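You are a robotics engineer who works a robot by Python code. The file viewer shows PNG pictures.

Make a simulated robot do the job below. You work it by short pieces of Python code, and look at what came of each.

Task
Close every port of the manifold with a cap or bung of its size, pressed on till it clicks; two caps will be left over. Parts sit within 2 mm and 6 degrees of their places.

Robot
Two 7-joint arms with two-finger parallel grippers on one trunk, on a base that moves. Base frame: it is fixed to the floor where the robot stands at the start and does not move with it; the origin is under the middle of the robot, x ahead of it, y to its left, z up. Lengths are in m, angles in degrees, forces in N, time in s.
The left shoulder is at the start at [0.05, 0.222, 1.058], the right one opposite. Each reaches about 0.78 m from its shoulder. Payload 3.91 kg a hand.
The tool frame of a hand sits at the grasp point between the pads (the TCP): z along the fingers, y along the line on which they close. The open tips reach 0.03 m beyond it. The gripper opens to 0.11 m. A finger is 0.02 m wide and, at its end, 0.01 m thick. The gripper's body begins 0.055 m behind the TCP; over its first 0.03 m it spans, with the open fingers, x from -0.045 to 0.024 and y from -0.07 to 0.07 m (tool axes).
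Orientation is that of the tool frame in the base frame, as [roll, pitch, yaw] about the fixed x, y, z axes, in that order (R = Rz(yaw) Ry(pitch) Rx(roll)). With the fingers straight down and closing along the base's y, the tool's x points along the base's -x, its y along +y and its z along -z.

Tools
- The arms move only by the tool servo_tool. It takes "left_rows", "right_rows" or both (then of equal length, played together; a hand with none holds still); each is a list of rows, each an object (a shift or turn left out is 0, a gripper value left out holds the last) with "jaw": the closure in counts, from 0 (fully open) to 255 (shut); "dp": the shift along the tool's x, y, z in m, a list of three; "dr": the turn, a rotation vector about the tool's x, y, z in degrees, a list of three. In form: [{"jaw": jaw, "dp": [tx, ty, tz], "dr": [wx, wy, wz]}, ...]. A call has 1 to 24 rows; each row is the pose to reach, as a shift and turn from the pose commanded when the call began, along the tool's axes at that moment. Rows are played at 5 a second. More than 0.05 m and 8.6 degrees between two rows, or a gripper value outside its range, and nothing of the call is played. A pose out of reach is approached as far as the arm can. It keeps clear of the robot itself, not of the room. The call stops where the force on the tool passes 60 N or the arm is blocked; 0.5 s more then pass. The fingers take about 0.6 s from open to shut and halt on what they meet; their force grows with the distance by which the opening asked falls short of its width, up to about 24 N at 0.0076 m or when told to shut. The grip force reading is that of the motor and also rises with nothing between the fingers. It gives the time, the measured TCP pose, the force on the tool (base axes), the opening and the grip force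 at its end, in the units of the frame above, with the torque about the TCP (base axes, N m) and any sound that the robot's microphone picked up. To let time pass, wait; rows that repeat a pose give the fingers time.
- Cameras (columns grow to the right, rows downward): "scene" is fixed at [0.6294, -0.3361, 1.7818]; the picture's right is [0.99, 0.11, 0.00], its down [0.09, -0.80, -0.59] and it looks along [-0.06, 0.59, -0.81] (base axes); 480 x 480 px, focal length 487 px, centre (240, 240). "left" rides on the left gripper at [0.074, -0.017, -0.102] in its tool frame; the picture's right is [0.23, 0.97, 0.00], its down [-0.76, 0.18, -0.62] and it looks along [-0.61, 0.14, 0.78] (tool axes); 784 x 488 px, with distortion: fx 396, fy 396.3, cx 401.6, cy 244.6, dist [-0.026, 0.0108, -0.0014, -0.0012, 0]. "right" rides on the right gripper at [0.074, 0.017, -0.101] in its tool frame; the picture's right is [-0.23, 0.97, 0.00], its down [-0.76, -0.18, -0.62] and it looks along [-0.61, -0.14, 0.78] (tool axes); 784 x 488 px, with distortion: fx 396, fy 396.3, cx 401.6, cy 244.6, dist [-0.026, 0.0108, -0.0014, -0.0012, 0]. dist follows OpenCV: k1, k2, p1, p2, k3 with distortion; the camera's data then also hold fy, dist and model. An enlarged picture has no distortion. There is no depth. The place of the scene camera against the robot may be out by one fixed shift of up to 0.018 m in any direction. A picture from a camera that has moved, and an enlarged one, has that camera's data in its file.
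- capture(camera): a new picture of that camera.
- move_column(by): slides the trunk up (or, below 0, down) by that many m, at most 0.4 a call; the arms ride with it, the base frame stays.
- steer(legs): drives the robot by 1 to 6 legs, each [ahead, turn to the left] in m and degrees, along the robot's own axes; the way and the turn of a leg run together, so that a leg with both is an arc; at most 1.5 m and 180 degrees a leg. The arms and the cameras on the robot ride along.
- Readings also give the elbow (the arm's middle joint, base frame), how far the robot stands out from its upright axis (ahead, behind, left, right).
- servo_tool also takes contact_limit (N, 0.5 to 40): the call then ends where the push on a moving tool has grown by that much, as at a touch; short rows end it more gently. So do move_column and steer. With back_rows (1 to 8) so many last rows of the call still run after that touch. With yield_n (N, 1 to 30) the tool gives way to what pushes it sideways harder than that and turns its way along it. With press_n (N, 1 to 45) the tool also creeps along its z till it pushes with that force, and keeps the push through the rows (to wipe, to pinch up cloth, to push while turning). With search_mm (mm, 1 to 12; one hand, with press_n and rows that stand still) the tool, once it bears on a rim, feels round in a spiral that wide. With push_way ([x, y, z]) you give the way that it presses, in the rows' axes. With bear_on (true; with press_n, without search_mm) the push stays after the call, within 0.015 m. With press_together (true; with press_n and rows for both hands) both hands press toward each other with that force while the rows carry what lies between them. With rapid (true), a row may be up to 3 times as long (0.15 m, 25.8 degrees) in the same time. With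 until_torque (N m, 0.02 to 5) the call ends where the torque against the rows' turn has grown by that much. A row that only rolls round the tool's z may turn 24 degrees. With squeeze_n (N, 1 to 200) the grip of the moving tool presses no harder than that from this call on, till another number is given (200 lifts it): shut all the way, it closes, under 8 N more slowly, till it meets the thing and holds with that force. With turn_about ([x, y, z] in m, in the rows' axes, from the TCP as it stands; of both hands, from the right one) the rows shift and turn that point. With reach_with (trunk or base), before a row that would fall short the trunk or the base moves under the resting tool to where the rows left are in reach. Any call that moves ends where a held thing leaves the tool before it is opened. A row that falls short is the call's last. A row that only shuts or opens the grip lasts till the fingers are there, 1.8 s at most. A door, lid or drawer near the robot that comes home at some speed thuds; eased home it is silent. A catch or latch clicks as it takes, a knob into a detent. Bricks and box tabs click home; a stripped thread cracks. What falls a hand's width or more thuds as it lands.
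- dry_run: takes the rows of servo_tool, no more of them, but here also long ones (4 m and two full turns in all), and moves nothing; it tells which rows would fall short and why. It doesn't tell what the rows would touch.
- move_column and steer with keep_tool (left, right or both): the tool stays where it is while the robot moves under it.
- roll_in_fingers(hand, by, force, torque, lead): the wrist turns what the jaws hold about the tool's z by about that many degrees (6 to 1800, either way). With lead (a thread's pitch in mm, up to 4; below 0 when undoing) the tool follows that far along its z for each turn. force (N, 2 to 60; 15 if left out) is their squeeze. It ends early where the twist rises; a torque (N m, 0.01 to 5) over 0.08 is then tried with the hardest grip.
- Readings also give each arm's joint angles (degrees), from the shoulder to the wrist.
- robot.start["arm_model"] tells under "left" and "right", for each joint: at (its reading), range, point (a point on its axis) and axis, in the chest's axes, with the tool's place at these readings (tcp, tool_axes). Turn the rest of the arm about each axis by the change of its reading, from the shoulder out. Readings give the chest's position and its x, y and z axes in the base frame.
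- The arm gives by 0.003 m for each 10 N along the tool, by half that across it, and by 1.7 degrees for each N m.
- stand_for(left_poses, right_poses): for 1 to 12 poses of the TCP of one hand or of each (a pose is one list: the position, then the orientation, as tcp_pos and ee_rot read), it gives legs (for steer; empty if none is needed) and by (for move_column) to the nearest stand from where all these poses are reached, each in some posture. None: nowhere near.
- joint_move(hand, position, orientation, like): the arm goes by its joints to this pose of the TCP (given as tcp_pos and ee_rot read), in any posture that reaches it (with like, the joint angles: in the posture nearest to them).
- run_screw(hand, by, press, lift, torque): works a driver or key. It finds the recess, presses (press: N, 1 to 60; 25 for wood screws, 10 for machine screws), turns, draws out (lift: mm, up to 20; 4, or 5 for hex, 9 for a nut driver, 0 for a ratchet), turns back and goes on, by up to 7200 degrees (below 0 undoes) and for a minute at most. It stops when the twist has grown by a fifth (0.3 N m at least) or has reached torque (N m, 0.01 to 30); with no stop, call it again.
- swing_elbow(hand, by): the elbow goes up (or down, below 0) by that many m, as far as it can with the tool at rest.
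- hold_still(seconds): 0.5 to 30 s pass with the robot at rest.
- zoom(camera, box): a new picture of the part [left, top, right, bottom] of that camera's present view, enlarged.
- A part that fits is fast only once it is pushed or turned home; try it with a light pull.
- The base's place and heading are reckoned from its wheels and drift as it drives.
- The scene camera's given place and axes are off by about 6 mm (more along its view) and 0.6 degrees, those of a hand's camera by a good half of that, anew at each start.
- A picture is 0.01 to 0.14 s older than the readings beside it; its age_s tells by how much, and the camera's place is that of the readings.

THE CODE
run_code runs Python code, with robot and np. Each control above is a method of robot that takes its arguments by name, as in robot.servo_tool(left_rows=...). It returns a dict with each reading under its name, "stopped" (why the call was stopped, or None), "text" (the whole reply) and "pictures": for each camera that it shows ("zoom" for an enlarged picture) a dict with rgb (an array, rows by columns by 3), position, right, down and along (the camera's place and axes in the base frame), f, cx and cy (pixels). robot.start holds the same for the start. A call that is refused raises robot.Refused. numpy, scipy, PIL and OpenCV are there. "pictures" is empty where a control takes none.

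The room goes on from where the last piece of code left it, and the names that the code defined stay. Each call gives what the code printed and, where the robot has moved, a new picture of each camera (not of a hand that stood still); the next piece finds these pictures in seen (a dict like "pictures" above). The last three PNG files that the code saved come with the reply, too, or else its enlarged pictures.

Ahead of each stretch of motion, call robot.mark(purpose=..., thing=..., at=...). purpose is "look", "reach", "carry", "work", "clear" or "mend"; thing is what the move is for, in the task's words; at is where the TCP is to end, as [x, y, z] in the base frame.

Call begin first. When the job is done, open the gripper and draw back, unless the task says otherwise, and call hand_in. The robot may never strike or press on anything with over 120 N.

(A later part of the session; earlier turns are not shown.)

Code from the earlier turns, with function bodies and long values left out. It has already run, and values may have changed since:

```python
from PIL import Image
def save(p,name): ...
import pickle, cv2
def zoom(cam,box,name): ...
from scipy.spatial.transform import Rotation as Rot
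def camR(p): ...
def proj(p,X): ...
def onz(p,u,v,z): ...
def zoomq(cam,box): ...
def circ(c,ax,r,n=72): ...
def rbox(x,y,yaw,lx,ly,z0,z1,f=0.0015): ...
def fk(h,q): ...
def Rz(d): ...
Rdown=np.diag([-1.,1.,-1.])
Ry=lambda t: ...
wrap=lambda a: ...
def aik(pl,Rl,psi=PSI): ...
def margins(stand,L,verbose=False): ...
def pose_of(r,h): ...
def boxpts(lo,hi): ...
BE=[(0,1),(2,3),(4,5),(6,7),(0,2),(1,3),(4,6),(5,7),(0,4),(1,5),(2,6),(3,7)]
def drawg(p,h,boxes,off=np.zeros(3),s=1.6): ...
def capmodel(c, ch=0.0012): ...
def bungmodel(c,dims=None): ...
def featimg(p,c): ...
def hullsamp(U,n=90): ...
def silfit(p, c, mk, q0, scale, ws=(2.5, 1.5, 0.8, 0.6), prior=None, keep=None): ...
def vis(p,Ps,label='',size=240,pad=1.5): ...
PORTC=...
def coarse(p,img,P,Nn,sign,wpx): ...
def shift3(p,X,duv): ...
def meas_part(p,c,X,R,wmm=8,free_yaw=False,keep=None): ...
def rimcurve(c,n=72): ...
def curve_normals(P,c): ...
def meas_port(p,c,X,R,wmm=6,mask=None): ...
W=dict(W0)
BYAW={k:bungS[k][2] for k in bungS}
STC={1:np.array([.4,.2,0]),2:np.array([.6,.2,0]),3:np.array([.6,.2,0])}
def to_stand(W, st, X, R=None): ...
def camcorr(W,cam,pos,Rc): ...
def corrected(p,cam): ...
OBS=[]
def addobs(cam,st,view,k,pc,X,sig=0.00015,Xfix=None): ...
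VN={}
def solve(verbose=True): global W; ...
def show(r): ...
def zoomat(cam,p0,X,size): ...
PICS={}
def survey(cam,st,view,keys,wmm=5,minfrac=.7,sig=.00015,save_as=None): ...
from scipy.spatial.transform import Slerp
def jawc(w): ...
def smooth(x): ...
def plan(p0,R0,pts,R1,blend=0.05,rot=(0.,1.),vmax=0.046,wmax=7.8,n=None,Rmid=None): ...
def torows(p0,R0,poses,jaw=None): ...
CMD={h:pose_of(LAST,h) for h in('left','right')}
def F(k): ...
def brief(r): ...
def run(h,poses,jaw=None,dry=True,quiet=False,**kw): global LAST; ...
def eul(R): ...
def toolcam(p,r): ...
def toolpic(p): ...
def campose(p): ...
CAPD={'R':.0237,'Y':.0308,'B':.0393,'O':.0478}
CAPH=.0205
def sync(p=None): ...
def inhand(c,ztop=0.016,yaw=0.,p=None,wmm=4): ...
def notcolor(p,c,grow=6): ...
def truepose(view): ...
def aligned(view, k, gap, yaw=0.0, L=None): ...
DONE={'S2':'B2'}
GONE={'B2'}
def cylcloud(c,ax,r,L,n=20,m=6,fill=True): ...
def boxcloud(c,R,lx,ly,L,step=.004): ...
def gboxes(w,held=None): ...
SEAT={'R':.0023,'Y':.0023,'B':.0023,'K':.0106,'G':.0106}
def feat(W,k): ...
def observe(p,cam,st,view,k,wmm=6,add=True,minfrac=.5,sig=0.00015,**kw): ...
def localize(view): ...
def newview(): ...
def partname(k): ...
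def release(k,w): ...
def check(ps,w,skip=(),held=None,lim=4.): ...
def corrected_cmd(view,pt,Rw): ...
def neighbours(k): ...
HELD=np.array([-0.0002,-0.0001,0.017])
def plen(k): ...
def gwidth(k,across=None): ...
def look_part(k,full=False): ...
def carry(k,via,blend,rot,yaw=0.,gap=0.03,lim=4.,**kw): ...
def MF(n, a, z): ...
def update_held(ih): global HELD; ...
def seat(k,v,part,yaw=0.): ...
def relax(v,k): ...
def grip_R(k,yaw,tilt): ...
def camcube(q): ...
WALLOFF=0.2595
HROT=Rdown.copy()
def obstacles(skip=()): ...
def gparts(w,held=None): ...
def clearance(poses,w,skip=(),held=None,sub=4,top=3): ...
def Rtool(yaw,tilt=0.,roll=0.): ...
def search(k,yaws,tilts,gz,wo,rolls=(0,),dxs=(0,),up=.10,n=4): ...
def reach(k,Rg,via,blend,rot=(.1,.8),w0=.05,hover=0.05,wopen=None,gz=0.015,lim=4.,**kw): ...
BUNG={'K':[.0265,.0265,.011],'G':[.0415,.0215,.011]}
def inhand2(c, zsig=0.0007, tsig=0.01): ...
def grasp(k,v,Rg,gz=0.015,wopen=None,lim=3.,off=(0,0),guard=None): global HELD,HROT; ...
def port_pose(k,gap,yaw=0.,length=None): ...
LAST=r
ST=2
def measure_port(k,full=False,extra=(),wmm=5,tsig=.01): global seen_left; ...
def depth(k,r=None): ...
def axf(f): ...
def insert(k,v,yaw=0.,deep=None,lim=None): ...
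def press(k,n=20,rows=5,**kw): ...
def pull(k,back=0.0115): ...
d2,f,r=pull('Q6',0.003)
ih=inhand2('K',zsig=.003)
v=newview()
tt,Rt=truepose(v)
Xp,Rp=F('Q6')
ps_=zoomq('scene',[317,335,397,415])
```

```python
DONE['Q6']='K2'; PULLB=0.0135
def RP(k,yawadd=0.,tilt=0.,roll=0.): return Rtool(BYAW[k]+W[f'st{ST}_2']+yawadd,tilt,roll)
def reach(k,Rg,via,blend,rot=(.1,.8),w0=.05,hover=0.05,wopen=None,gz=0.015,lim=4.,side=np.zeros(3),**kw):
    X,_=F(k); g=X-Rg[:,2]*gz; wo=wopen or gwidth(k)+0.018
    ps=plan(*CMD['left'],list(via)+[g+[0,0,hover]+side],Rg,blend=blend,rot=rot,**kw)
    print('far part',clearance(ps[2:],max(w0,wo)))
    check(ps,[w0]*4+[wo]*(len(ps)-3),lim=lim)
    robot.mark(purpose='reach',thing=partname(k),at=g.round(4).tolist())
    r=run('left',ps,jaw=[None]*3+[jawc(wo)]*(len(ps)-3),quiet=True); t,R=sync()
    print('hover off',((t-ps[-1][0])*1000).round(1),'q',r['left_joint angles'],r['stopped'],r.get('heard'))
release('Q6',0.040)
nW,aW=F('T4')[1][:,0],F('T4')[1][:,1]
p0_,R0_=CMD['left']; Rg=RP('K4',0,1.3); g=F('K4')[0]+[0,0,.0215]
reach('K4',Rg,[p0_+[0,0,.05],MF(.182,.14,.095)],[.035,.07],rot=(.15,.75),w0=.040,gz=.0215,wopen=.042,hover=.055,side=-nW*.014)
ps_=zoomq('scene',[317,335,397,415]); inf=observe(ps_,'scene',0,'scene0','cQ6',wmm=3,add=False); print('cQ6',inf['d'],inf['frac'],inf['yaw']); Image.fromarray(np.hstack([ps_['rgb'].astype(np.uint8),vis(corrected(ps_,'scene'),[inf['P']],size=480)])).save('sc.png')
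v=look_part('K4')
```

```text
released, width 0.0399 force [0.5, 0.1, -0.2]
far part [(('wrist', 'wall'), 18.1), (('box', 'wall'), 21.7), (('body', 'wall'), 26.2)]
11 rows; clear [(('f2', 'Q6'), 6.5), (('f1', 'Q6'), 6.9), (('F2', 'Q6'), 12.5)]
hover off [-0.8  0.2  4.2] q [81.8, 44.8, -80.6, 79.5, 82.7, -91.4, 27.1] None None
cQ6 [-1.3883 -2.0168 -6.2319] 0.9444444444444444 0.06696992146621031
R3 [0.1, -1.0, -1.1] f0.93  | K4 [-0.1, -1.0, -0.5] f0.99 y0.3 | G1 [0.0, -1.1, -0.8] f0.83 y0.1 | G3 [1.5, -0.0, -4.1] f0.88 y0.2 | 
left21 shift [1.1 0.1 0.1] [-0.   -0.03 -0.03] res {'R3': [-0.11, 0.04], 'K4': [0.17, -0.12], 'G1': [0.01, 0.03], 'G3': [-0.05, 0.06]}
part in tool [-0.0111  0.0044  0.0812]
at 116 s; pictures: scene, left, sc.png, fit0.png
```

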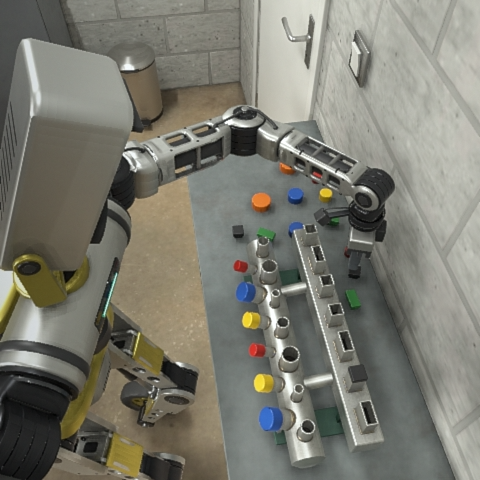

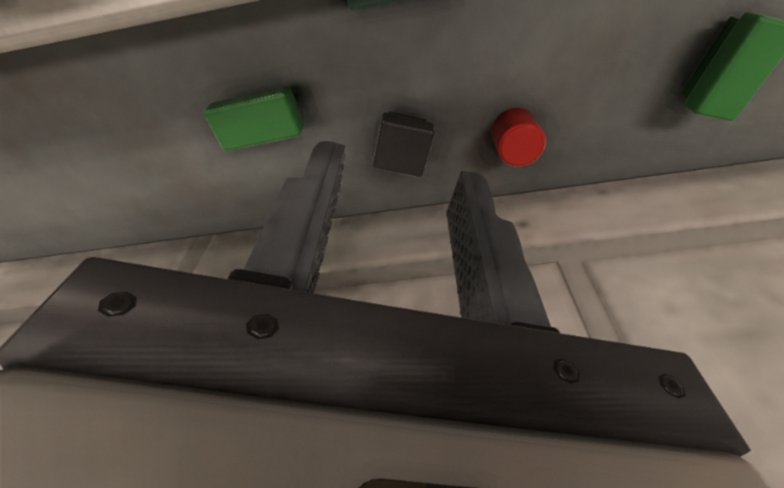

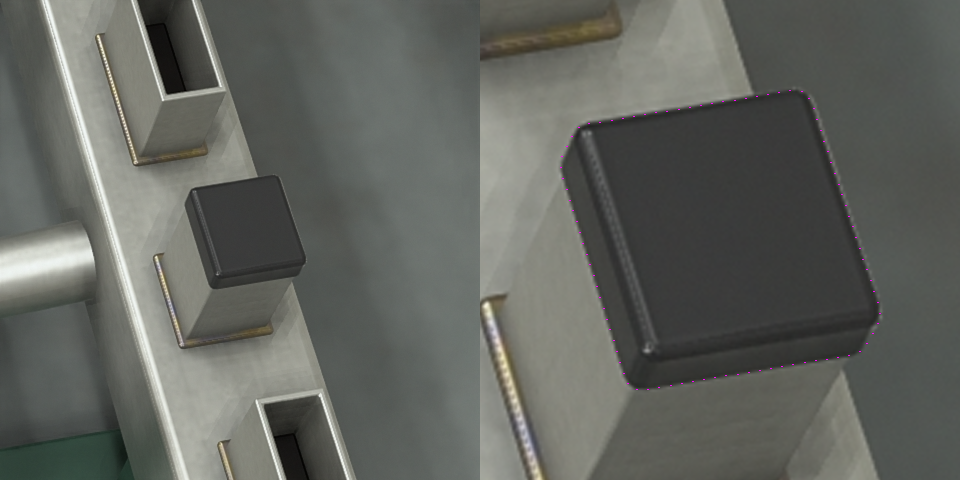

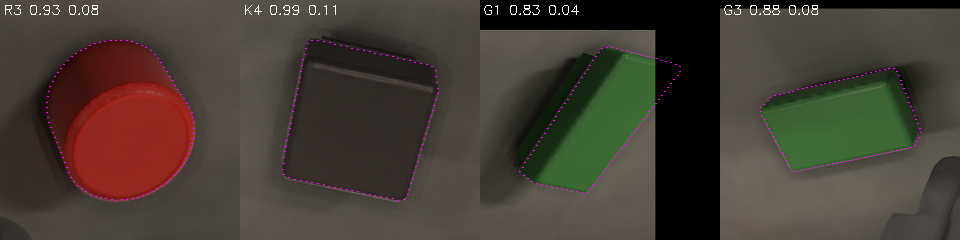

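```python
SEAT['K']=SEAT['G']=.0117
def viewpic(p,view):
    pc=corrected(p,'left'); d=VN[view]; Rc=Rot.from_rotvec(d[3:],degrees=True).as_matrix()@camR(pc)
    pc.update(position=pc['position']+d[:3],right=Rc[:,0],down=Rc[:,1],along=Rc[:,2]); return pc
def refit_bung(k,v):
    pc=viewpic(PICS[(v,k)],v); X,R=F(k); y0=BYAW[k]+W[f'st{ST}_2']
    q,i2=silfit(pc,k[0],lambda q:bungmodel(k[0],q[3:6])@Rz(q[2]).T+[q[0],q[1],X[2]],[X[0],X[1],y0]+BUNG[k[0]],[.001,.001,1,.001,.001,.001],ws=(1.,.7,.5),prior=[1,1,100,.0002,.0002,.0002])
    print(k,'dxy',((q[:2]-X[:2])*1000).round(2),'dyaw %.2f'%(q[2]-y0),q[3:],'f%.2f'%i2['frac'])
    if i2['frac']>.7: BYAW[k]+=q[2]-y0
    return vis(pc,[i2['P']],k,size=400)
Image.fromarray(np.hstack([refit_bung(k,v) for k in ('K4','G3','G1')])).save('fit.png')
pc=viewpic(seen['left'],v); Xt,Rm=F('T4')
for uv in [(0,262),(390,212),(783,161)]: print((onz(pc,*uv,W['capz']-CAPH)-Xt)@Rm)
tt,Rt=truepose(v); sc_=zoom('scene',[305,155,415,265],'wr'); pc=corrected(sc_,'scene'); im=cv2.resize(np.asarray(sc_['rgb']).astype(np.uint8),(960,960),interpolation=cv2.INTER_CUBIC)
def from_stand(X): Rs=Rz(W[f'st{ST}_2']); return (X-STC[ST]-[W[f'st{ST}_0'],W[f'st{ST}_1'],0])@Rs+STC[ST]
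cv2.polylines(im,[(proj(pc,from_stand(circ(tt-Rt[:,2]*.19,Rt[:,2],.053)))*2).round().astype(np.int32)],True,(0,255,0),1)
for zz in (-.225,-.19,-.155):
    c=tt+Rt[:,2]*zz; c=c+nW*(WALLOFF-(c-Xt)@nW); cv2.polylines(im,[(proj(pc,from_stand(np.array([c-aW*.06,c+aW*.06])))*2).round().astype(np.int32)],False,(255,0,0),1)
o,Rb,lo,hi=gparts(.04)['cam']; U=proj(pc,from_stand((boxpts(lo,hi)@Rb.T+o)@Rt.T+tt))*2
for i,j in BE: cv2.line(im,tuple(U[i].round().astype(int).tolist()),tuple(U[j].round().astype(int).tolist()),(255,0,0),1)
Image.fromarray(im).save('wr.png')
for tl,dx in ((0.5,0),(1.3,0),(1.3,-.001),(2,0),(0,-.003)):
    R=RP('K4',0,tl); g=F('K4')[0]-R@np.array([dx,0,.0215]); print(tl,dx,clearance([(g+[0,0,.025]+R[:,0]*.008,R),(g,R)],.042,skip=['K4'],sub=8))
```

```text
K4 dxy [ 0.15 -0.12] dyaw 0.19 [0.0267 0.0262 0.011 ] f0.99
G3 dxy [ 0.17 -0.17] dyaw -0.05 [0.0417 0.0216 0.0127] f0.89
G1 dxy [-0.02 -0.01] dyaw 0.10 [0.0415 0.0215 0.011 ] f0.83
[ 0.2574 -0.1533 -0.1228]
[ 0.2586  0.1319 -0.1228]
[ 0.2593  0.3637 -0.1228]
0.5 0 [(('wrist', 'wall'), 1.8), (('cam', 'Q1'), 5.5), (('box', 'wall'), 6.6)]
1.3 0 [(('cam', 'Q1'), 3.4), (('wrist', 'wall'), 4.1), (('box', 'wall'), 7.7)]
1.3 -0.001 [(('cam', 'Q1'), 2.6), (('wrist', 'wall'), 5.1), (('box', 'wall'), 8.6)]
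2 0 [(('cam', 'Q1'), 1.5), (('wrist', 'wall'), 6.1), (('box', 'wall'), 8.5)]
0 -0.003 [(('wrist', 'wall'), 3.2), (('cam', 'Q1'), 4.6), (('box', 'wall'), 8.8)]
at 116 s; pictures: fit.png, wr.png
```

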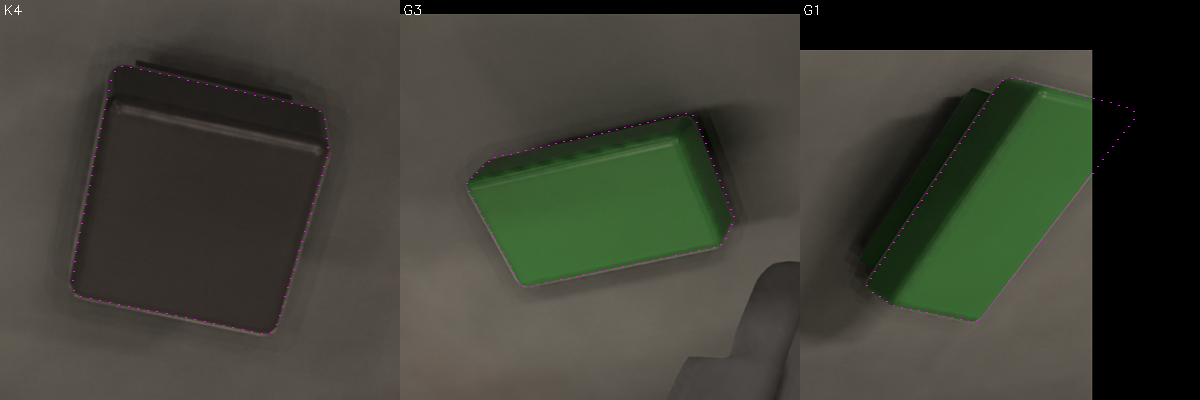

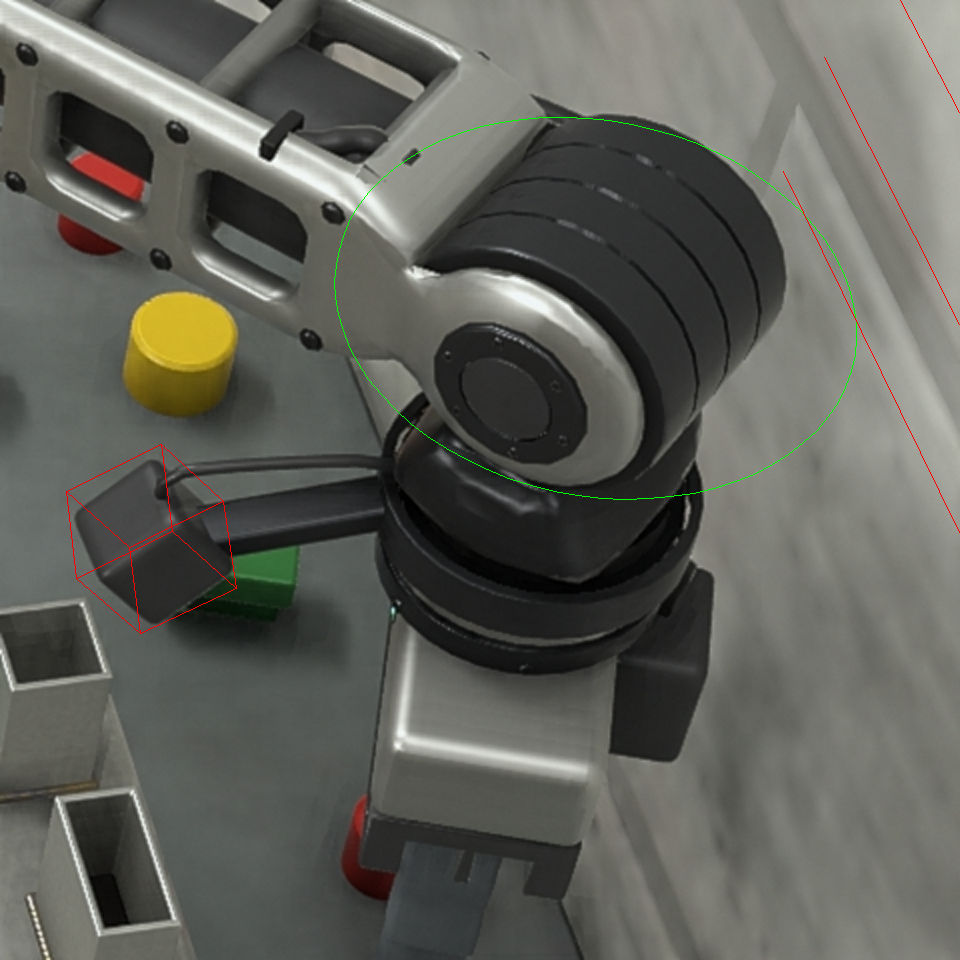

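```python
def grasp(k,v,Rg,gz=0.015,wopen=None,lim=3.,off=(0,0),guard=None,side=np.zeros(3),hvia=0.028):
    global HELD,HROT
    X,Rp=F(k); g=X-Rg@np.array([off[0],off[1],gz]); tt,Rt=truepose(v); wo=wopen or gwidth(k)+0.018
    c=clearance([(tt,Rt),(g+[0,0,hvia]+side,Rg),(g,Rg)],wo,skip=[k],sub=8); print('descent',c)
    if c[0][1]<lim: raise RuntimeError('too close')
    p1,R1=corrected_cmd(v,g,Rg)
    ps=plan(*CMD['left'],[p1+[0,0,hvia]+side,p1],R1,blend=0.012,vmax=0.025,rot=(0,.5))
    if guard:
        r=run('left',ps,contact_limit=guard,quiet=True)
        if r['stopped']: brief(r); raise RuntimeError('touched')
        r=run('left',[ps[-1]],jaw=255,quiet=True,dry=False)
    else: r=run('left',ps+[ps[-1]],jaw=[None]*len(ps)+[255],quiet=True)
    t,R=sync(); CMD['left']=(g,Rg); GONE.add(k)
    print('grip: off',((t-g)*1000).round(1),'width',r['left_gripper_width'],'grip',r['left_finger_force'],'force',r['left_wrist_force'],r['stopped'],r.get('heard'))
    HELD=np.array([off[0],0,gz]); yw=np.degrees(np.arctan2(Rg[1,1],Rg[0,1]))-90
    if k[0] in 'KG': yw=BYAW[k]+W[f'st{ST}_2']+90*round((yw-BYAW[k])/90)*(k[0]=='K')
    HROT=Rg.T@Rz(yw)
    ih=inhand2(k[0]); print('held',ih['Xz'],'f%.2f'%ih['frac'],ih['q'][3:].round(2)); Image.fromarray(ih['im']).save('ih.png')
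    if ih['frac']<.55 or np.abs(ih['Xz']-HELD).max()>.004: raise RuntimeError('bad grip')
    HELD=ih['Xz'].copy(); return ih
Rg=RP('K4',0,0.5)
ih=grasp('K4',v,Rg,gz=.021,wopen=.042,lim=1.5,off=(-.0005,0),guard=3,side=Rg[:,0]*.008)
```

```text
descent [(('wrist', 'wall'), 2.3), (('cam', 'Q1'), 4.8), (('box', 'wall'), 7.1)]
grip: off [ 1.2  0.5 -1. ] width 0.026 grip 23.7 force [-0.5, -0.1, 0.4] None None
held [0.0006 0.     0.0203] f0.98 [ 0.   -0.   -0.08]
at 119 s; pictures: scene, left, ih.png
```

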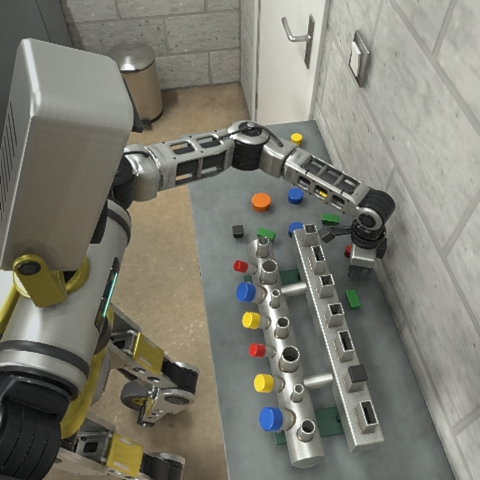

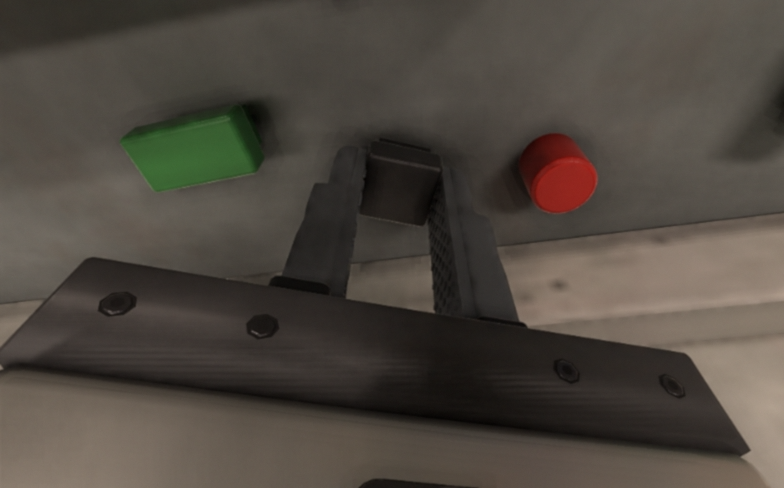

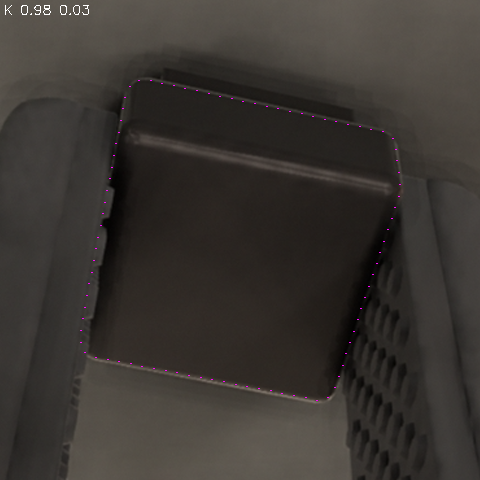

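```python
_ih2=inhand2
def inhand2(c,**kw):
    ih=_ih2(c,**kw)
    if c in 'KG':   # bias found on the first seated bung
        ih['Xz']=ih['X']=ih['Xz']+np.array([-.0005,0,.0009])
    return ih
def carry(k,via,blend,rot,yaw=0.,gap=0.03,lim=4.,**kw):
    ph,Ri=port_pose(k,gap,yaw); c=PORTC[k]; w=LAST['left_gripper_width']
    ps=plan(*CMD['left'],list(via)+[ph],Ri,blend=blend,rot=rot,**kw)
    print('far part',clearance(ps[2:],w,held=c))
    check(ps,w,held=c,lim=lim)
    robot.mark(purpose='carry',thing=partname(c),at=port_pose(k,-0.018 if c in CAPD else -0.012,yaw)[0].round(4).tolist())
    r=run('left',ps,quiet=True); print('carried: q',r['left_joint angles'],'width',r['left_gripper_width'],r['stopped'],r.get('heard'))
def seat(k,v,part,yaw=0.,back=None):
    d,f,r=insert(k,v,yaw); need=13 if PORTC[k] in 'RYB' else 7
    if d[2]<need: raise RuntimeError('not on')
    h=r.get('heard'); d,f,r=press(k)
    if 'snap' not in str(r.get('heard'))+str(h): raise RuntimeError('no snap')
    d2,f,r=pull(k,back or PULLB)
    if not(f[2]>2 and d2[2]>d[2]-2.5): raise RuntimeError('pull unclear')
    DONE[k]=part
HELD=HELD+[-.0005,0,.0009]
p0_,R0_=CMD['left']
carry('Q4',[p0_+[0,0,.04]+R0_[:,0]*.012,p0_+[0,0,.20]-nW*.02-aW*.01,port_pose('Q4',.058)[0]],[.02,.06,.03],(.35,.9),gap=.033,lim=2,vmax=.04)
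v,ih=measure_port('Q4')
```

```text
far part [(('wrist', 'wall'), 15.8), (('box', 'wall'), 20.6), (('body', 'wall'), 25.3)]
11 rows; clear [(('wrist', 'wall'), 2.3), (('cam', 'Q1'), 4.8), (('box', 'wall'), 7.1)]
carried: q [99.1, 27.6, -84.3, 86.7, 97.3, -100.0, 75.9] width 0.026 None None
Q2 [1.4, -1.7, 0.0] f1.00 s0.002 | Q3 [1.5, -1.7, 0.0] f1.00 s0.006 | Q5 [1.5, -1.7, -0.0] f1.00 s0.002 | cQ6 [2.6, -0.9, -1.7] f1.00  | 
held [-0.0004  0.      0.0221] f0.98 [0. 0. 0.]
Q4 direct [ 1.6 -1.7  0. ] f0.65
left22 shift [ 1.7 -0.7  1. ] [ 0.01 -0.06  0.01] res {'Q2': [0.04, 0.01], 'Q3': [-0.01, -0.02], 'Q5': [-0.03, 0.03], 'cQ6': [0.18, -0.06], 'Q4': [-0.1, 0.03]}
port in tool [ 0.0005 -0.0015  0.0781] [-0.0054 -0.0043 -1.    ] off axis [ -0.6  -1.7 -56. ]
at 122 s; pictures: scene, left, fit.png
```

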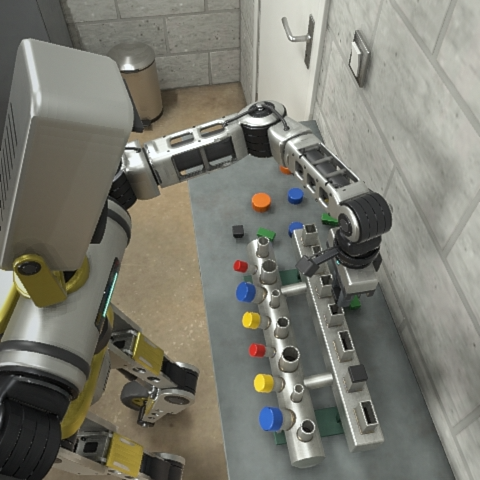

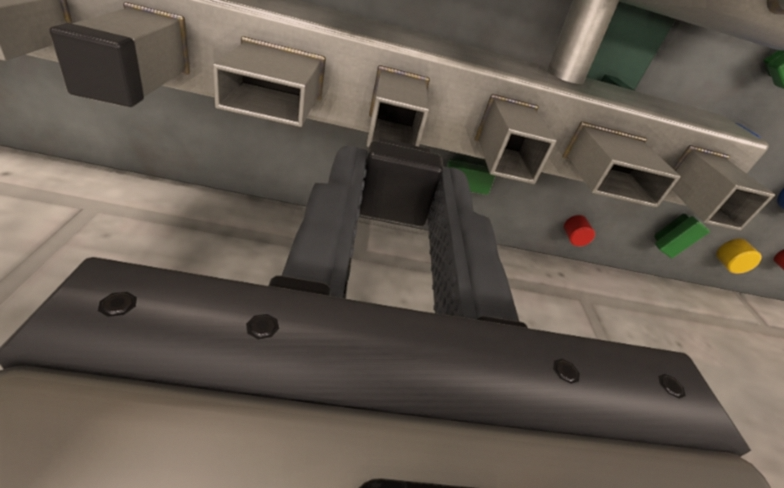

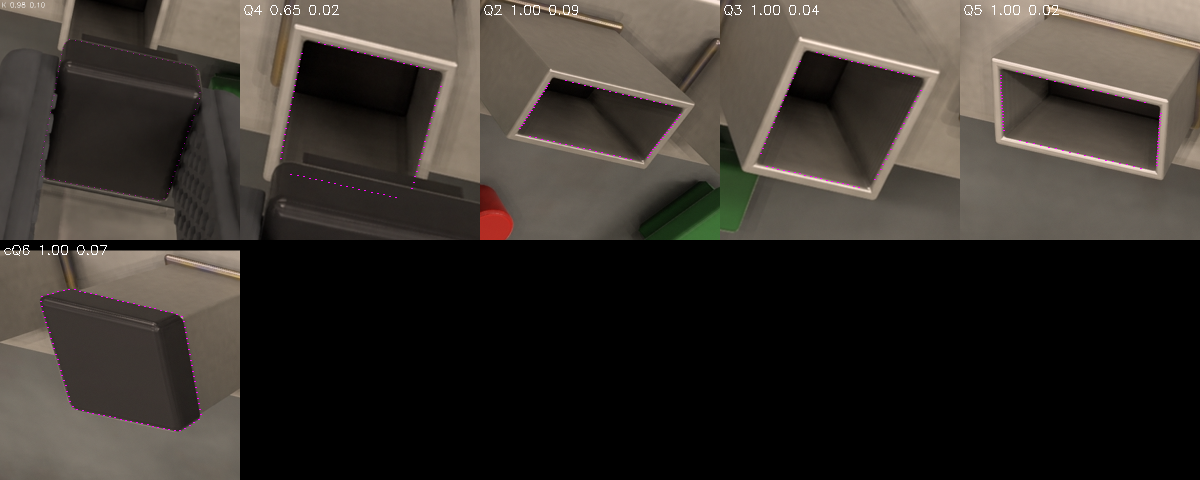

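```python
inhand2=_ih2
def bungmodel(c,dims=None):
    d=BUNG[c] if dims is None else dims
    return rbox(0,0,0,d[0],d[1],-d[2],0.,d[3] if len(d)>3 else 0.0015)
for view,k in (('left22','cQ6'),('left21','K4'),('left17','K2'),('left11','K1'),('left18','K4')):
    st=[o for o in OBS if o['view']==view][0]['st']; pc=viewpic(PICS[(view,k)],view); X,R=to_stand(W,st,*feat(W,k))
    q,i2=silfit(pc,'K',lambda q:bungmodel('K',[q[3],q[3],q[4],q[5]])@(R@Rz(q[2])).T+[q[0],q[1],X[2]],[X[0],X[1],0,.0265,.011,.0015],[.001,.001,1,.001,.001,.001],ws=(1.,.7,.5),prior=[1,1,100,.01,.01,.01])
    print(view,k,((q[:2]-X[:2])*1000).round(2),q[2].round(2),(q[3:]*1000).round(2),i2['frac'],i2['rms'])
HELD=np.array([.0001,0,.021])
for zs in (.0007,.01,.1): ih=inhand2('K',zsig=zs); print(zs,ih['Xz'],ih['rms'])
Image.fromarray(ih['im']).save('ih.png')
```

```text
left22 cQ6 [ 0.3 -0.3] 0.21 [26.83 11.67  1.82] 1.0 0.03961886044729116
left21 K4 [ 0.18 -0.16] 0.02 [26.13 11.18  0.99] 1.0 0.057140256475169085
left17 K2 [0.04 0.05] -0.03 [26.47 11.67  1.46] 0.8555555555555555 0.04329924913688913
left11 K1 [0.04 0.26] 0.22 [27.12 11.15  2.07] 0.9888888888888889 0.08925012932631232
left18 K4 [-0.05 -0.04] 0.14 [26.53 10.8   1.4 ] 0.9444444444444444 0.047975141844503195
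0.0007 [0.0001 0.     0.021 ] 0.11022427718040302
0.01 [0.0001 0.     0.021 ] 0.11060465819816456
0.1 [0.0001 0.     0.021 ] 0.11097730337946883
at 122 s; pictures: ih.png
```

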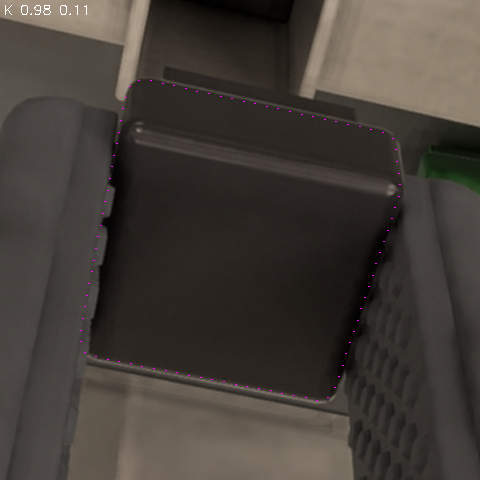

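```python
BUNG={'K':[.0266,.0266,.0116,.0016],'G':[.0416,.0216,.0116,.0016]}; SEAT['K']=SEAT['G']=.0118
_sil=silfit
def silfit(p,c,mk,q0,scale,**kw):
    q0=np.array(q0,float); q0[np.abs(q0)<1e-9]=0
    return _sil(p,c,mk,q0,scale,**kw)
for zs in (.0007,.01,.1): ih=inhand2('K',zsig=zs); print(zs,ih['Xz'],ih['rms'])
Image.fromarray(ih['im']).save('ih.png')
```

```text
0.0007 [-0.0002  0.      0.0213] 0.03211329143023723
0.01 [-0.0002  0.      0.0214] 0.029211106905163948
0.1 [-0.0002  0.      0.0214] 0.02923397370382443
at 122 s; pictures: ih.png
```

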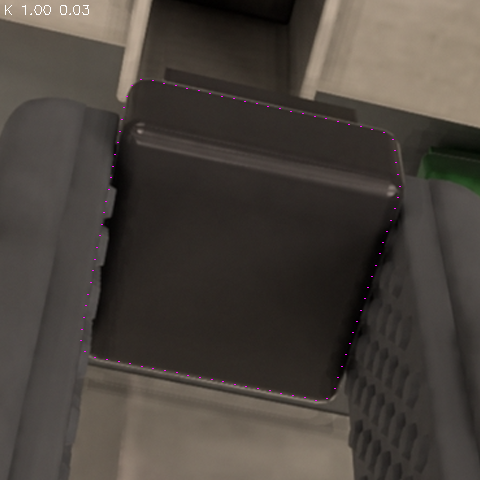

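```python
update_held(ih); seat('Q4',v,'K4')
release('Q4',0.040)
p0_,R0_=CMD['left']; Rg=RP('G3',0,0,-1)
reach('G3',Rg,[p0_+[0,0,.045],MF(.184,.075,.075)],[.03,.05],rot=(.12,.72),w0=.040,gz=.021,wopen=.04,hover=.065,side=nW*.004,lim=5)
v=look_part('G3'); Image.fromarray(refit_bung('G3',v)).save('fit.png')
for ro,oy in ((-1,-.003),(-2,-.002),(-1,-.004),(-3,0)):
    R=RP('G3',0,0,ro); g=F('G3')[0]-R@np.array([0,oy,.0215]); print(ro,oy,R[:,1]@nW,clearance([(g+[0,0,.05],R),(g,R)],.04,skip=['G3'],sub=8))
```

```text
slid on: depth [-0.2  1.5  2.1] force [-0.6  0.7 -0.2] stop stopped in row 8 (le heard None
Traceback (most recent call last):
  File "code72", line 1, in <module>
    update_held(ih); seat('Q4',v,'K4')
                     ~~~~^^^^^^^^^^^^^
  File "code69", line 16, in seat
    if d[2]<need: raise RuntimeError('not on')
                  ^^^^^^^^^^^^^^^^^^^^^^^^^^^^
RuntimeError: not on
at 124 s; pictures: scene, left
```

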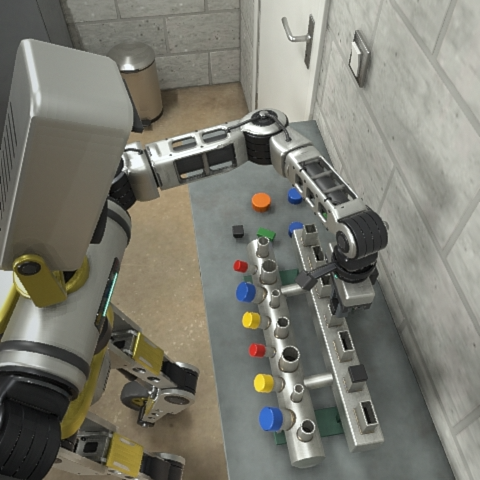

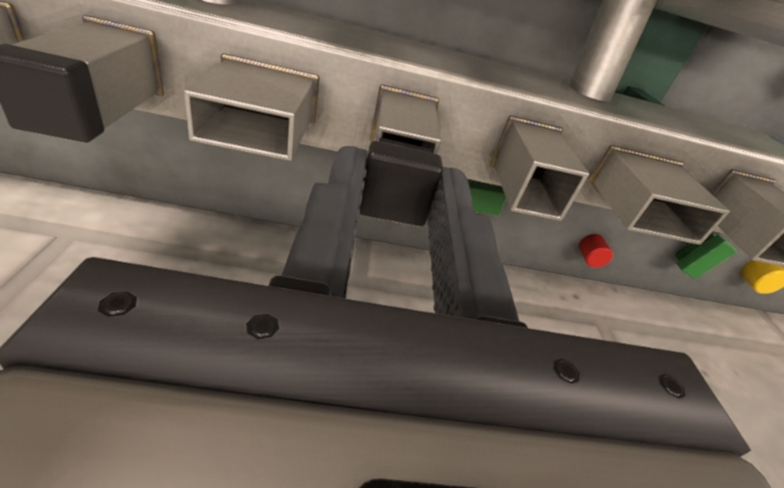

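```python
print(LAST['stopped']); v,ih=measure_port('Q4'); 
p=zoomq('left',[340,100,470,181]); Image.fromarray(np.clip(255*(p['rgb']/255.)**.7,0,255).astype(np.uint8)).save('z.png')
```

```text
stopped in row 8 (left hand): the force on the tool changed by as much as was asked; the commanded pose now lies on the row's line, as far along as the tool got
Q2 [0.7, -1.5, 0.0] f1.00 s0.004 | Q3 [0.5, -1.5, 0.0] f1.00 s0.009 | Q5 [0.0, -1.6, -0.0] f1.00 s0.006 | cQ6 [-0.0, -1.2, -0.9] f0.78  | 
held [-0.0002  0.      0.0214] f1.00 [-0.   -0.   -0.03]
Q4 direct [-3.9 -3.7  0. ] f0.28
left23 shift [1.3 0.6 0.2] [ 0.01 -0.04 -0.01] res {'Q2': [0.01, -0.0], 'Q3': [-0.07, -0.06], 'Q5': [-0.14, -0.04], 'cQ6': [0.27, -0.13], 'Q4': [1.35, 0.96]}
port in tool [0.0017 0.0013 0.0433] [-0.0061  0.0024 -1.    ] off axis [ -1.8   1.4 -22. ]
at 124 s; pictures: fit.png, z.png
```

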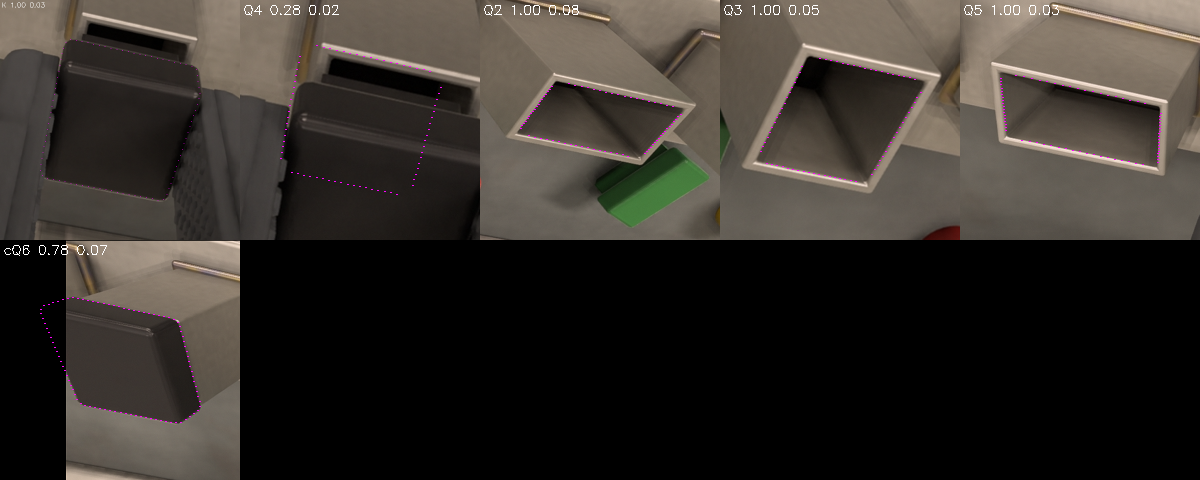

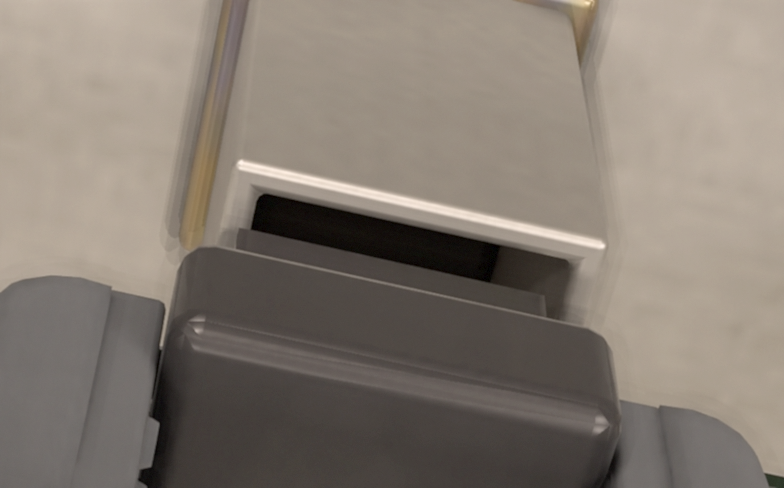

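```python
OBS[:]=[o for o in OBS if not(o['view']==v and o['k']=='Q4')]; localize(v)
def offaxis(v,k):
    tt,Rt=truepose(v); Xp,Rp=F(k); return ((Xp-tt-Rt@(HELD-HROT[:,2]*plen(k)))@Rp*1000).round(1)
print(offaxis(v,'Q4'))
robot.mark(purpose='mend',thing='square bung',at=port_pose('Q4',-0.012)[0].round(4).tolist())
p0_,R0_=CMD['left']; p1,R1=aligned(v,'Q4',0.0005)
r=run('left',[(p0_+[0,0,.003],R0_),(p1+[0,0,.002],R1),(p1,R1)],quiet=True)
def quick(k):
    v=newview(); survey('left',ST,v,neighbours(k),wmm=5,minfrac=.7,sig=.00012); localize(v); print('off axis',offaxis(v,k)); return v
v=quick('Q4'); print(r['left_wrist_force'])
p=zoomq('left',[340,100,470,181]); Image.fromarray(np.clip(255*(p['rgb']/255.)**.7,0,255).astype(np.uint8)).save('z.png')
```

```text
left23 shift [1.4 0.4 0.2] [ 0.05 -0.03  0.  ] res {'Q2': [0.02, 0.03], 'Q3': [-0.01, -0.01], 'Q5': [-0.06, 0.02], 'cQ6': [0.32, -0.07]}
[-1.7  1.4  1.8]
Q2 [0.4, -0.6, 0.0] f1.00 s-0.004 | Q3 [0.6, -0.4, -0.0] f1.00 s0.003 | Q5 [0.9, -0.4, 0.1] f1.00 s0.000 | cQ6 [0.3, -0.3, 0.2] f0.83  | 
left24 shift [ 0.5 -0.6  0.5] [ 0.04 -0.   -0.  ] res {'Q2': [0.05, 0.04], 'Q3': [-0.05, -0.02], 'Q5': [-0.07, 0.0], 'cQ6': [0.34, -0.08]}
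off axis [ 0.7  0.2 -0.7]
[0.5, 0.0, 0.4]
at 125 s; pictures: scene, left, z.png
```

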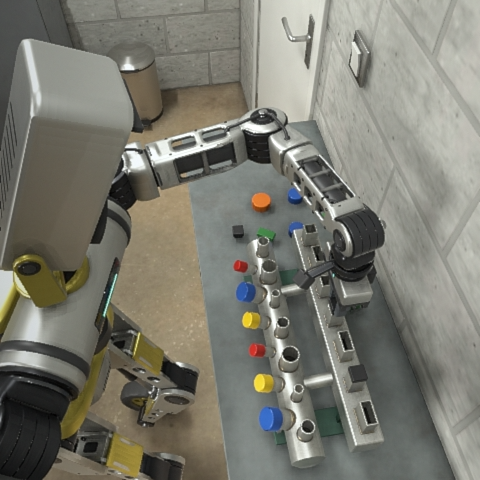

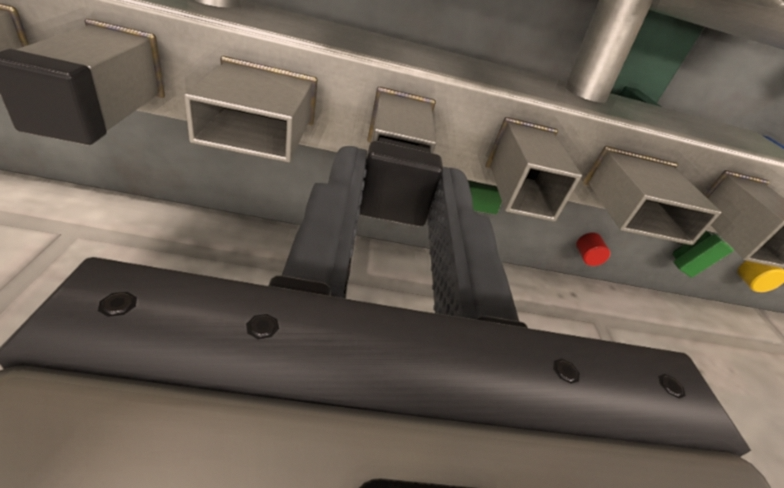

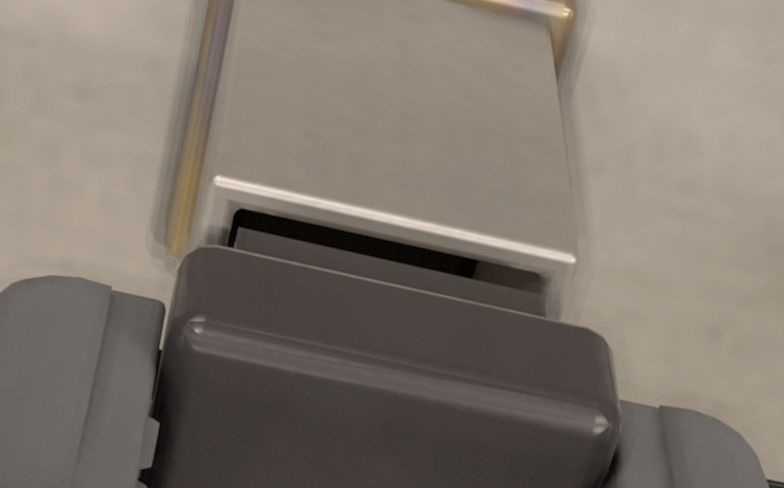

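```python
def insert(k,v,yaw=0.,deep=None,lim=None):
    cap=PORTC[k] in CAPD; deep=deep or (0.019 if cap else 0.0135)
    robot.mark(purpose='work',thing=partname(PORTC[k]),at=port_pose(k,-deep,yaw)[0].round(4).tolist())
    gap=-offaxis(v,k)[2]/1000
    pa,Ra=aligned(v,k,gap*.4 if gap>.003 else gap-.0012,yaw); pb,Rb=aligned(v,k,-deep,yaw); p0_,R0_=CMD['left']
    S=Slerp([0,1],Rot.from_matrix([R0_,Ra])); n1=3 if gap>.015 else 1; n2=int(np.ceil(np.linalg.norm(pb-pa)/.005))
    ps=[(p0_+(pa-p0_)*f,S(f).as_matrix()) for f in np.linspace(0,1,n1+1)[1:]]+[(pa+(pb-pa)*f,Rb) for f in np.linspace(0,1,n2+1)[1:]]
    r=run('left',ps,contact_limit=lim or (7 if cap else 5),quiet=True); d=depth(k); f=axf(r['left_wrist_force'])
    print('slid on: depth',d,'force',f,'stop',(r['stopped'] or '')[:20],'heard',r.get('heard'))
    return d,f,r
seat('Q4',v,'K4')
```

```text
slid on: depth [-0.9  0.3 10.8] force [-0.3 -0.1 -0.1] stop stopped in row 4 (le heard None
pressed: depth [ 0.   0.6 12. ] force [  0.2   2.9 -21.5] stop None heard snap
pulled: depth [ 0.9 -0.3 13.3] force [-0.4  0.5  7.8] stop None heard None
at 129 s; pictures: scene, left
```

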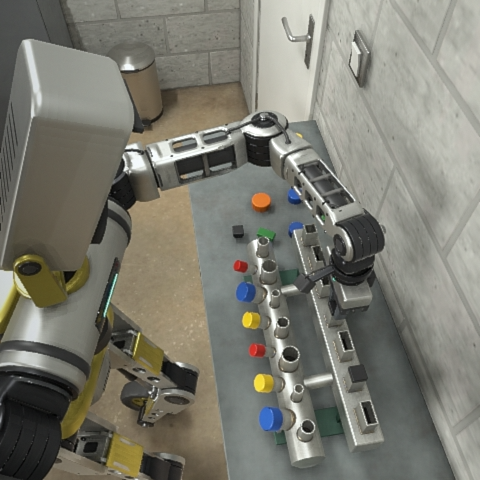

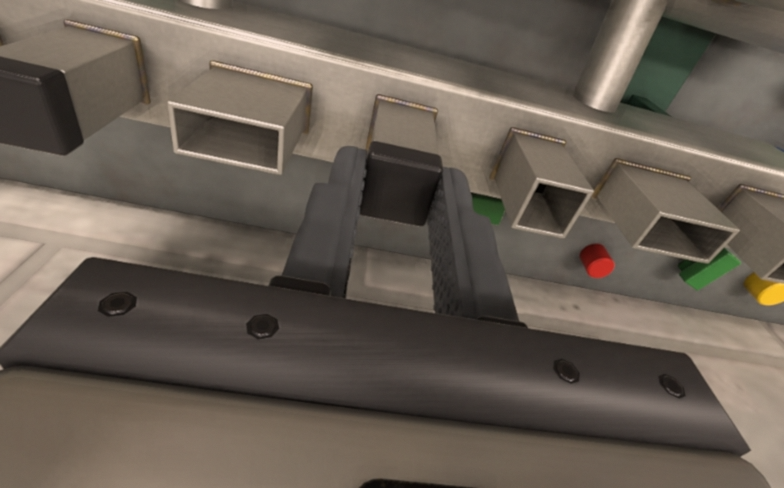

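```python
BUNGL=0.0225; PULLB=0.0125
release('Q4',0.040)
p0_,R0_=CMD['left']; Rg=RP('G3',0,0,-1)
reach('G3',Rg,[p0_+[0,0,.045],MF(.184,.075,.075)],[.03,.05],rot=(.12,.72),w0=.040,gz=.021,wopen=.04,hover=.065,side=nW*.004,lim=5)
v=look_part('G3'); Image.fromarray(refit_bung('G3',v)).save('fit.png')
for ro,oy in ((-1,-.003),(-2,-.002),(-1,-.004),(-3,0)):
    R=RP('G3',0,0,ro); g=F('G3')[0]-R@np.array([0,oy,.0215]); print(ro,oy,R[:,1]@nW,clearance([(g+[0,0,.05],R),(g,R)],.04,skip=['G3'],sub=8))
```

```text
released, width 0.0402 force [-0.3, 0.3, -0.6]
far part [(('body', 'wall'), 16.7), (('wrist', 'wall'), 17.6), (('F2', 'beam'), 24.3)]
15 rows; clear [(('f1', 'Q4'), 6.6), (('f2', 'Q4'), 6.8), (('F1', 'Q4'), 11.3)]
hover off [ 0.5 -1.2  1.7] q [85.8, 33.8, -85.3, 73.1, 86.7, -91.9, -32.5] None None
G3 [-1.0, 0.3, 0.2] f0.92 y-0.2 | 
left25 shift [ 0.6  0.7 -0.2] [ 0.03 -0.02  0.01] res {'G3': [0.02, -0.01]}
part in tool [ 0.0007 -0.0041  0.0876]
Traceback (most recent call last):
  File "code76", line 5, in <module>
    v=look_part('G3'); Image.fromarray(refit_bung('G3',v)).save('fit.png')
                                       ~~~~~~~~~~^^^^^^^^
  File "code67", line 7, in refit_bung
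    q,i2=silfit(pc,k[0],lambda q:bungmodel(k[0],q[3:6])@Rz(q[2]).T+[q[0],q[1],X[2]],[X[0],X[1],y0]+BUNG[k[0]],[.001,.001,1,.001,.001,.001],ws=(1.,.7,.5),prior=[1,1,100,.0002,.0002,.0002])
         ~~~~~~^^^^^^^^^^^^^^^^^^^^^^^^^^^^^^^^^^^^^^^^^^^^^^^^^^^^^^^^^^^^^^^^^^^^^^^^^^^^^^^^^^^^^^^^^^^^^^^^^^^^^^^^^^^^^^^^^^^^^^^^^^^^^^^^^^^^^^^^^^^^^^^^^^^^^^^^^^^^^^^^^^^^^^^^^^^^
  File "code71", line 5, in silfit
    return _sil(p,c,mk,q0,scale,**kw)
  File "code16", line 34, in silfit
    s=least_squares(f,q,x_scale=scale,loss='cauchy',f_scale=max(1,w*2.5)); q=s.x
ValueError: Inconsistent shapes between `x_scale` and `x0`.
at 133 s; pictures: scene, left, fit0.png
```

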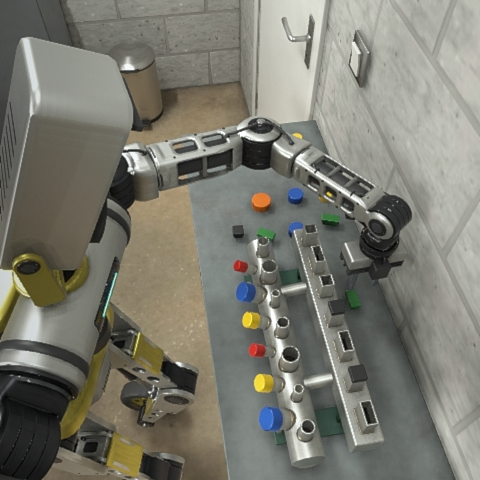

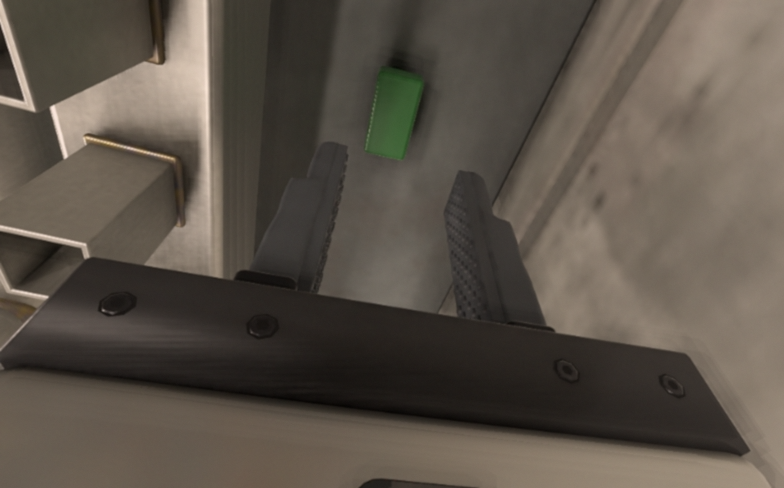

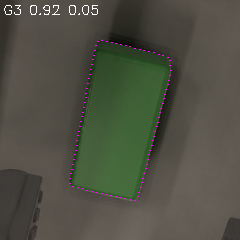

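```python
def refit_bung(k,v):
    pc=viewpic(PICS[(v,k)],v); X,R=F(k); y0=BYAW[k]+W[f'st{ST}_2']
    q,i2=silfit(pc,k[0],lambda q:bungmodel(k[0],q[3:7])@Rz(q[2]).T+[q[0],q[1],X[2]],[X[0],X[1],y0]+BUNG[k[0]],[.001,.001,1,.001,.001,.001,.001],ws=(1.,.7,.5),prior=[1,1,100,.0002,.0002,.0002,.0001])
    print(k,'dxy',((q[:2]-X[:2])*1000).round(2),'dyaw %.2f'%(q[2]-y0),q[3:],'f%.2f'%i2['frac'])
    if i2['frac']>.7: BYAW[k]+=q[2]-y0
    return vis(pc,[i2['P']],k,size=400)
Image.fromarray(refit_bung('G3',v)).save('fit.png')
pc=viewpic(seen['left'],v); Xt,Rm=F('T4')
for uv in [(208,20),(211,260)]: print((onz(pc,*uv,Xt[2]-.0241)-Xt)@Rm)
print('G3',(F('G3')[0]-Xt)@Rm)
for ro,oy in ((-1,-.003),(-2,-.002),(-1,-.004),(-3,0)):
    R=RP('G3',0,0,ro); g=F('G3')[0]-R@np.array([0,oy,.0215]); print(ro,oy,R[:,1]@nW,clearance([(g+[0,0,.05],R),(g,R)],.04,skip=['G3'],sub=8))
```

```text
G3 dxy [-0.02 -0.  ] dyaw -0.24 [0.0417 0.0215 0.0116 0.0016] f0.98
[ 0.1234  0.1207 -0.0241]
[ 0.1228  0.0347 -0.0241]
G3 [ 0.1807  0.08   -0.0993]
-1 -0.003 0.9987941336292133 [(('body', 'beam'), 4.6), (('body', 'Q3'), 17.7), (('body', 'wall'), 17.8)]
-2 -0.002 0.9983377469039316 [(('body', 'beam'), 5.4), (('wrist', 'wall'), 15.4), (('body', 'wall'), 16.7)]
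-1 -0.004 0.9987941336292133 [(('body', 'beam'), 5.5), (('body', 'wall'), 16.8), (('wrist', 'wall'), 17.6)]
-3 0 0.997577256829828 [(('body', 'beam'), 5.5), (('wrist', 'wall'), 13.1), (('body', 'wall'), 16.7)]
at 133 s; pictures: fit.png
```

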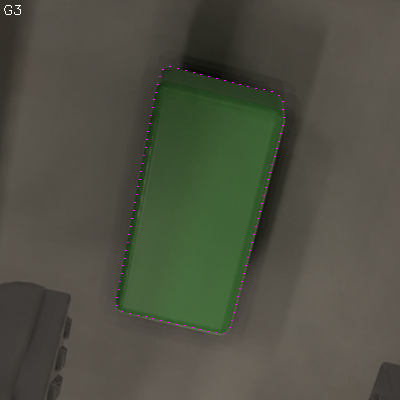

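```python
Rg=RP('G3',0,0,-1)
ih=grasp('G3',v,Rg,gz=.0213,wopen=.04,lim=2.5,off=(0,-.002),guard=3,side=nW*.003)
HROT=Slerp([0,1],Rot.from_matrix([HROT,Rdown]))(0.6).as_matrix()
ih=inhand2('G'); HELD=ih['Xz'].copy(); print(HELD)
p0_,R0_=CMD['left']
carry('Q7',[p0_+[0,0,.03]+nW*.003,p0_+[0,0,.205]+nW*.003-aW*.03,port_pose('Q7',.06,-90)[0]+aW*.015],[.02,.08,.035],(.3,.9),yaw=-90,gap=.028,lim=2.5,vmax=.042)
v,ih=measure_port('Q7')
```

```text
descent [(('body', 'beam'), 3.6), (('body', 'wall'), 15.8), (('wrist', 'wall'), 16.6)]
grip: off [-0.7 -0.5  0.7] width 0.0212 grip 24.1 force [-1.0, -0.7, -0.2] None None
held [-0.0004  0.0001  0.0225] f0.81 [-0.   -0.   -0.84]
[-0.0004  0.0002  0.0225]
far part [(('body', 'wall'), 15.8), (('wrist', 'wall'), 16.6), (('part', 'Q7'), 28.0)]
13 rows; clear [(('body', 'beam'), 3.6), (('body', 'wall'), 15.8), (('wrist', 'wall'), 16.6)]
carried: q [98.9, -17.0, -82.2, 29.6, 90.4, -100.0, -27.1] width 0.0212 None None
T7 [-1.9, 0.4, -0.1] f0.96 s0.018 | 
held [-0.0004  0.0001  0.0224] f0.81 [-0.   -0.   -0.62]
Q7 direct [-2.3  0.3 -0. ] f0.39
left26 shift [1.5 1.3 0.2] [ 0.04 -0.04  0.01] res {'T7': [-0.01, -0.02], 'Q7': [0.1, 0.02]}
port in tool [-0.0003 -0.0002  0.0752] [-0.003  -0.0077 -1.    ] off axis [ -0.8  -0.1 -52.8]
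at 140 s; pictures: scene, left, ih.png, fit.png
```

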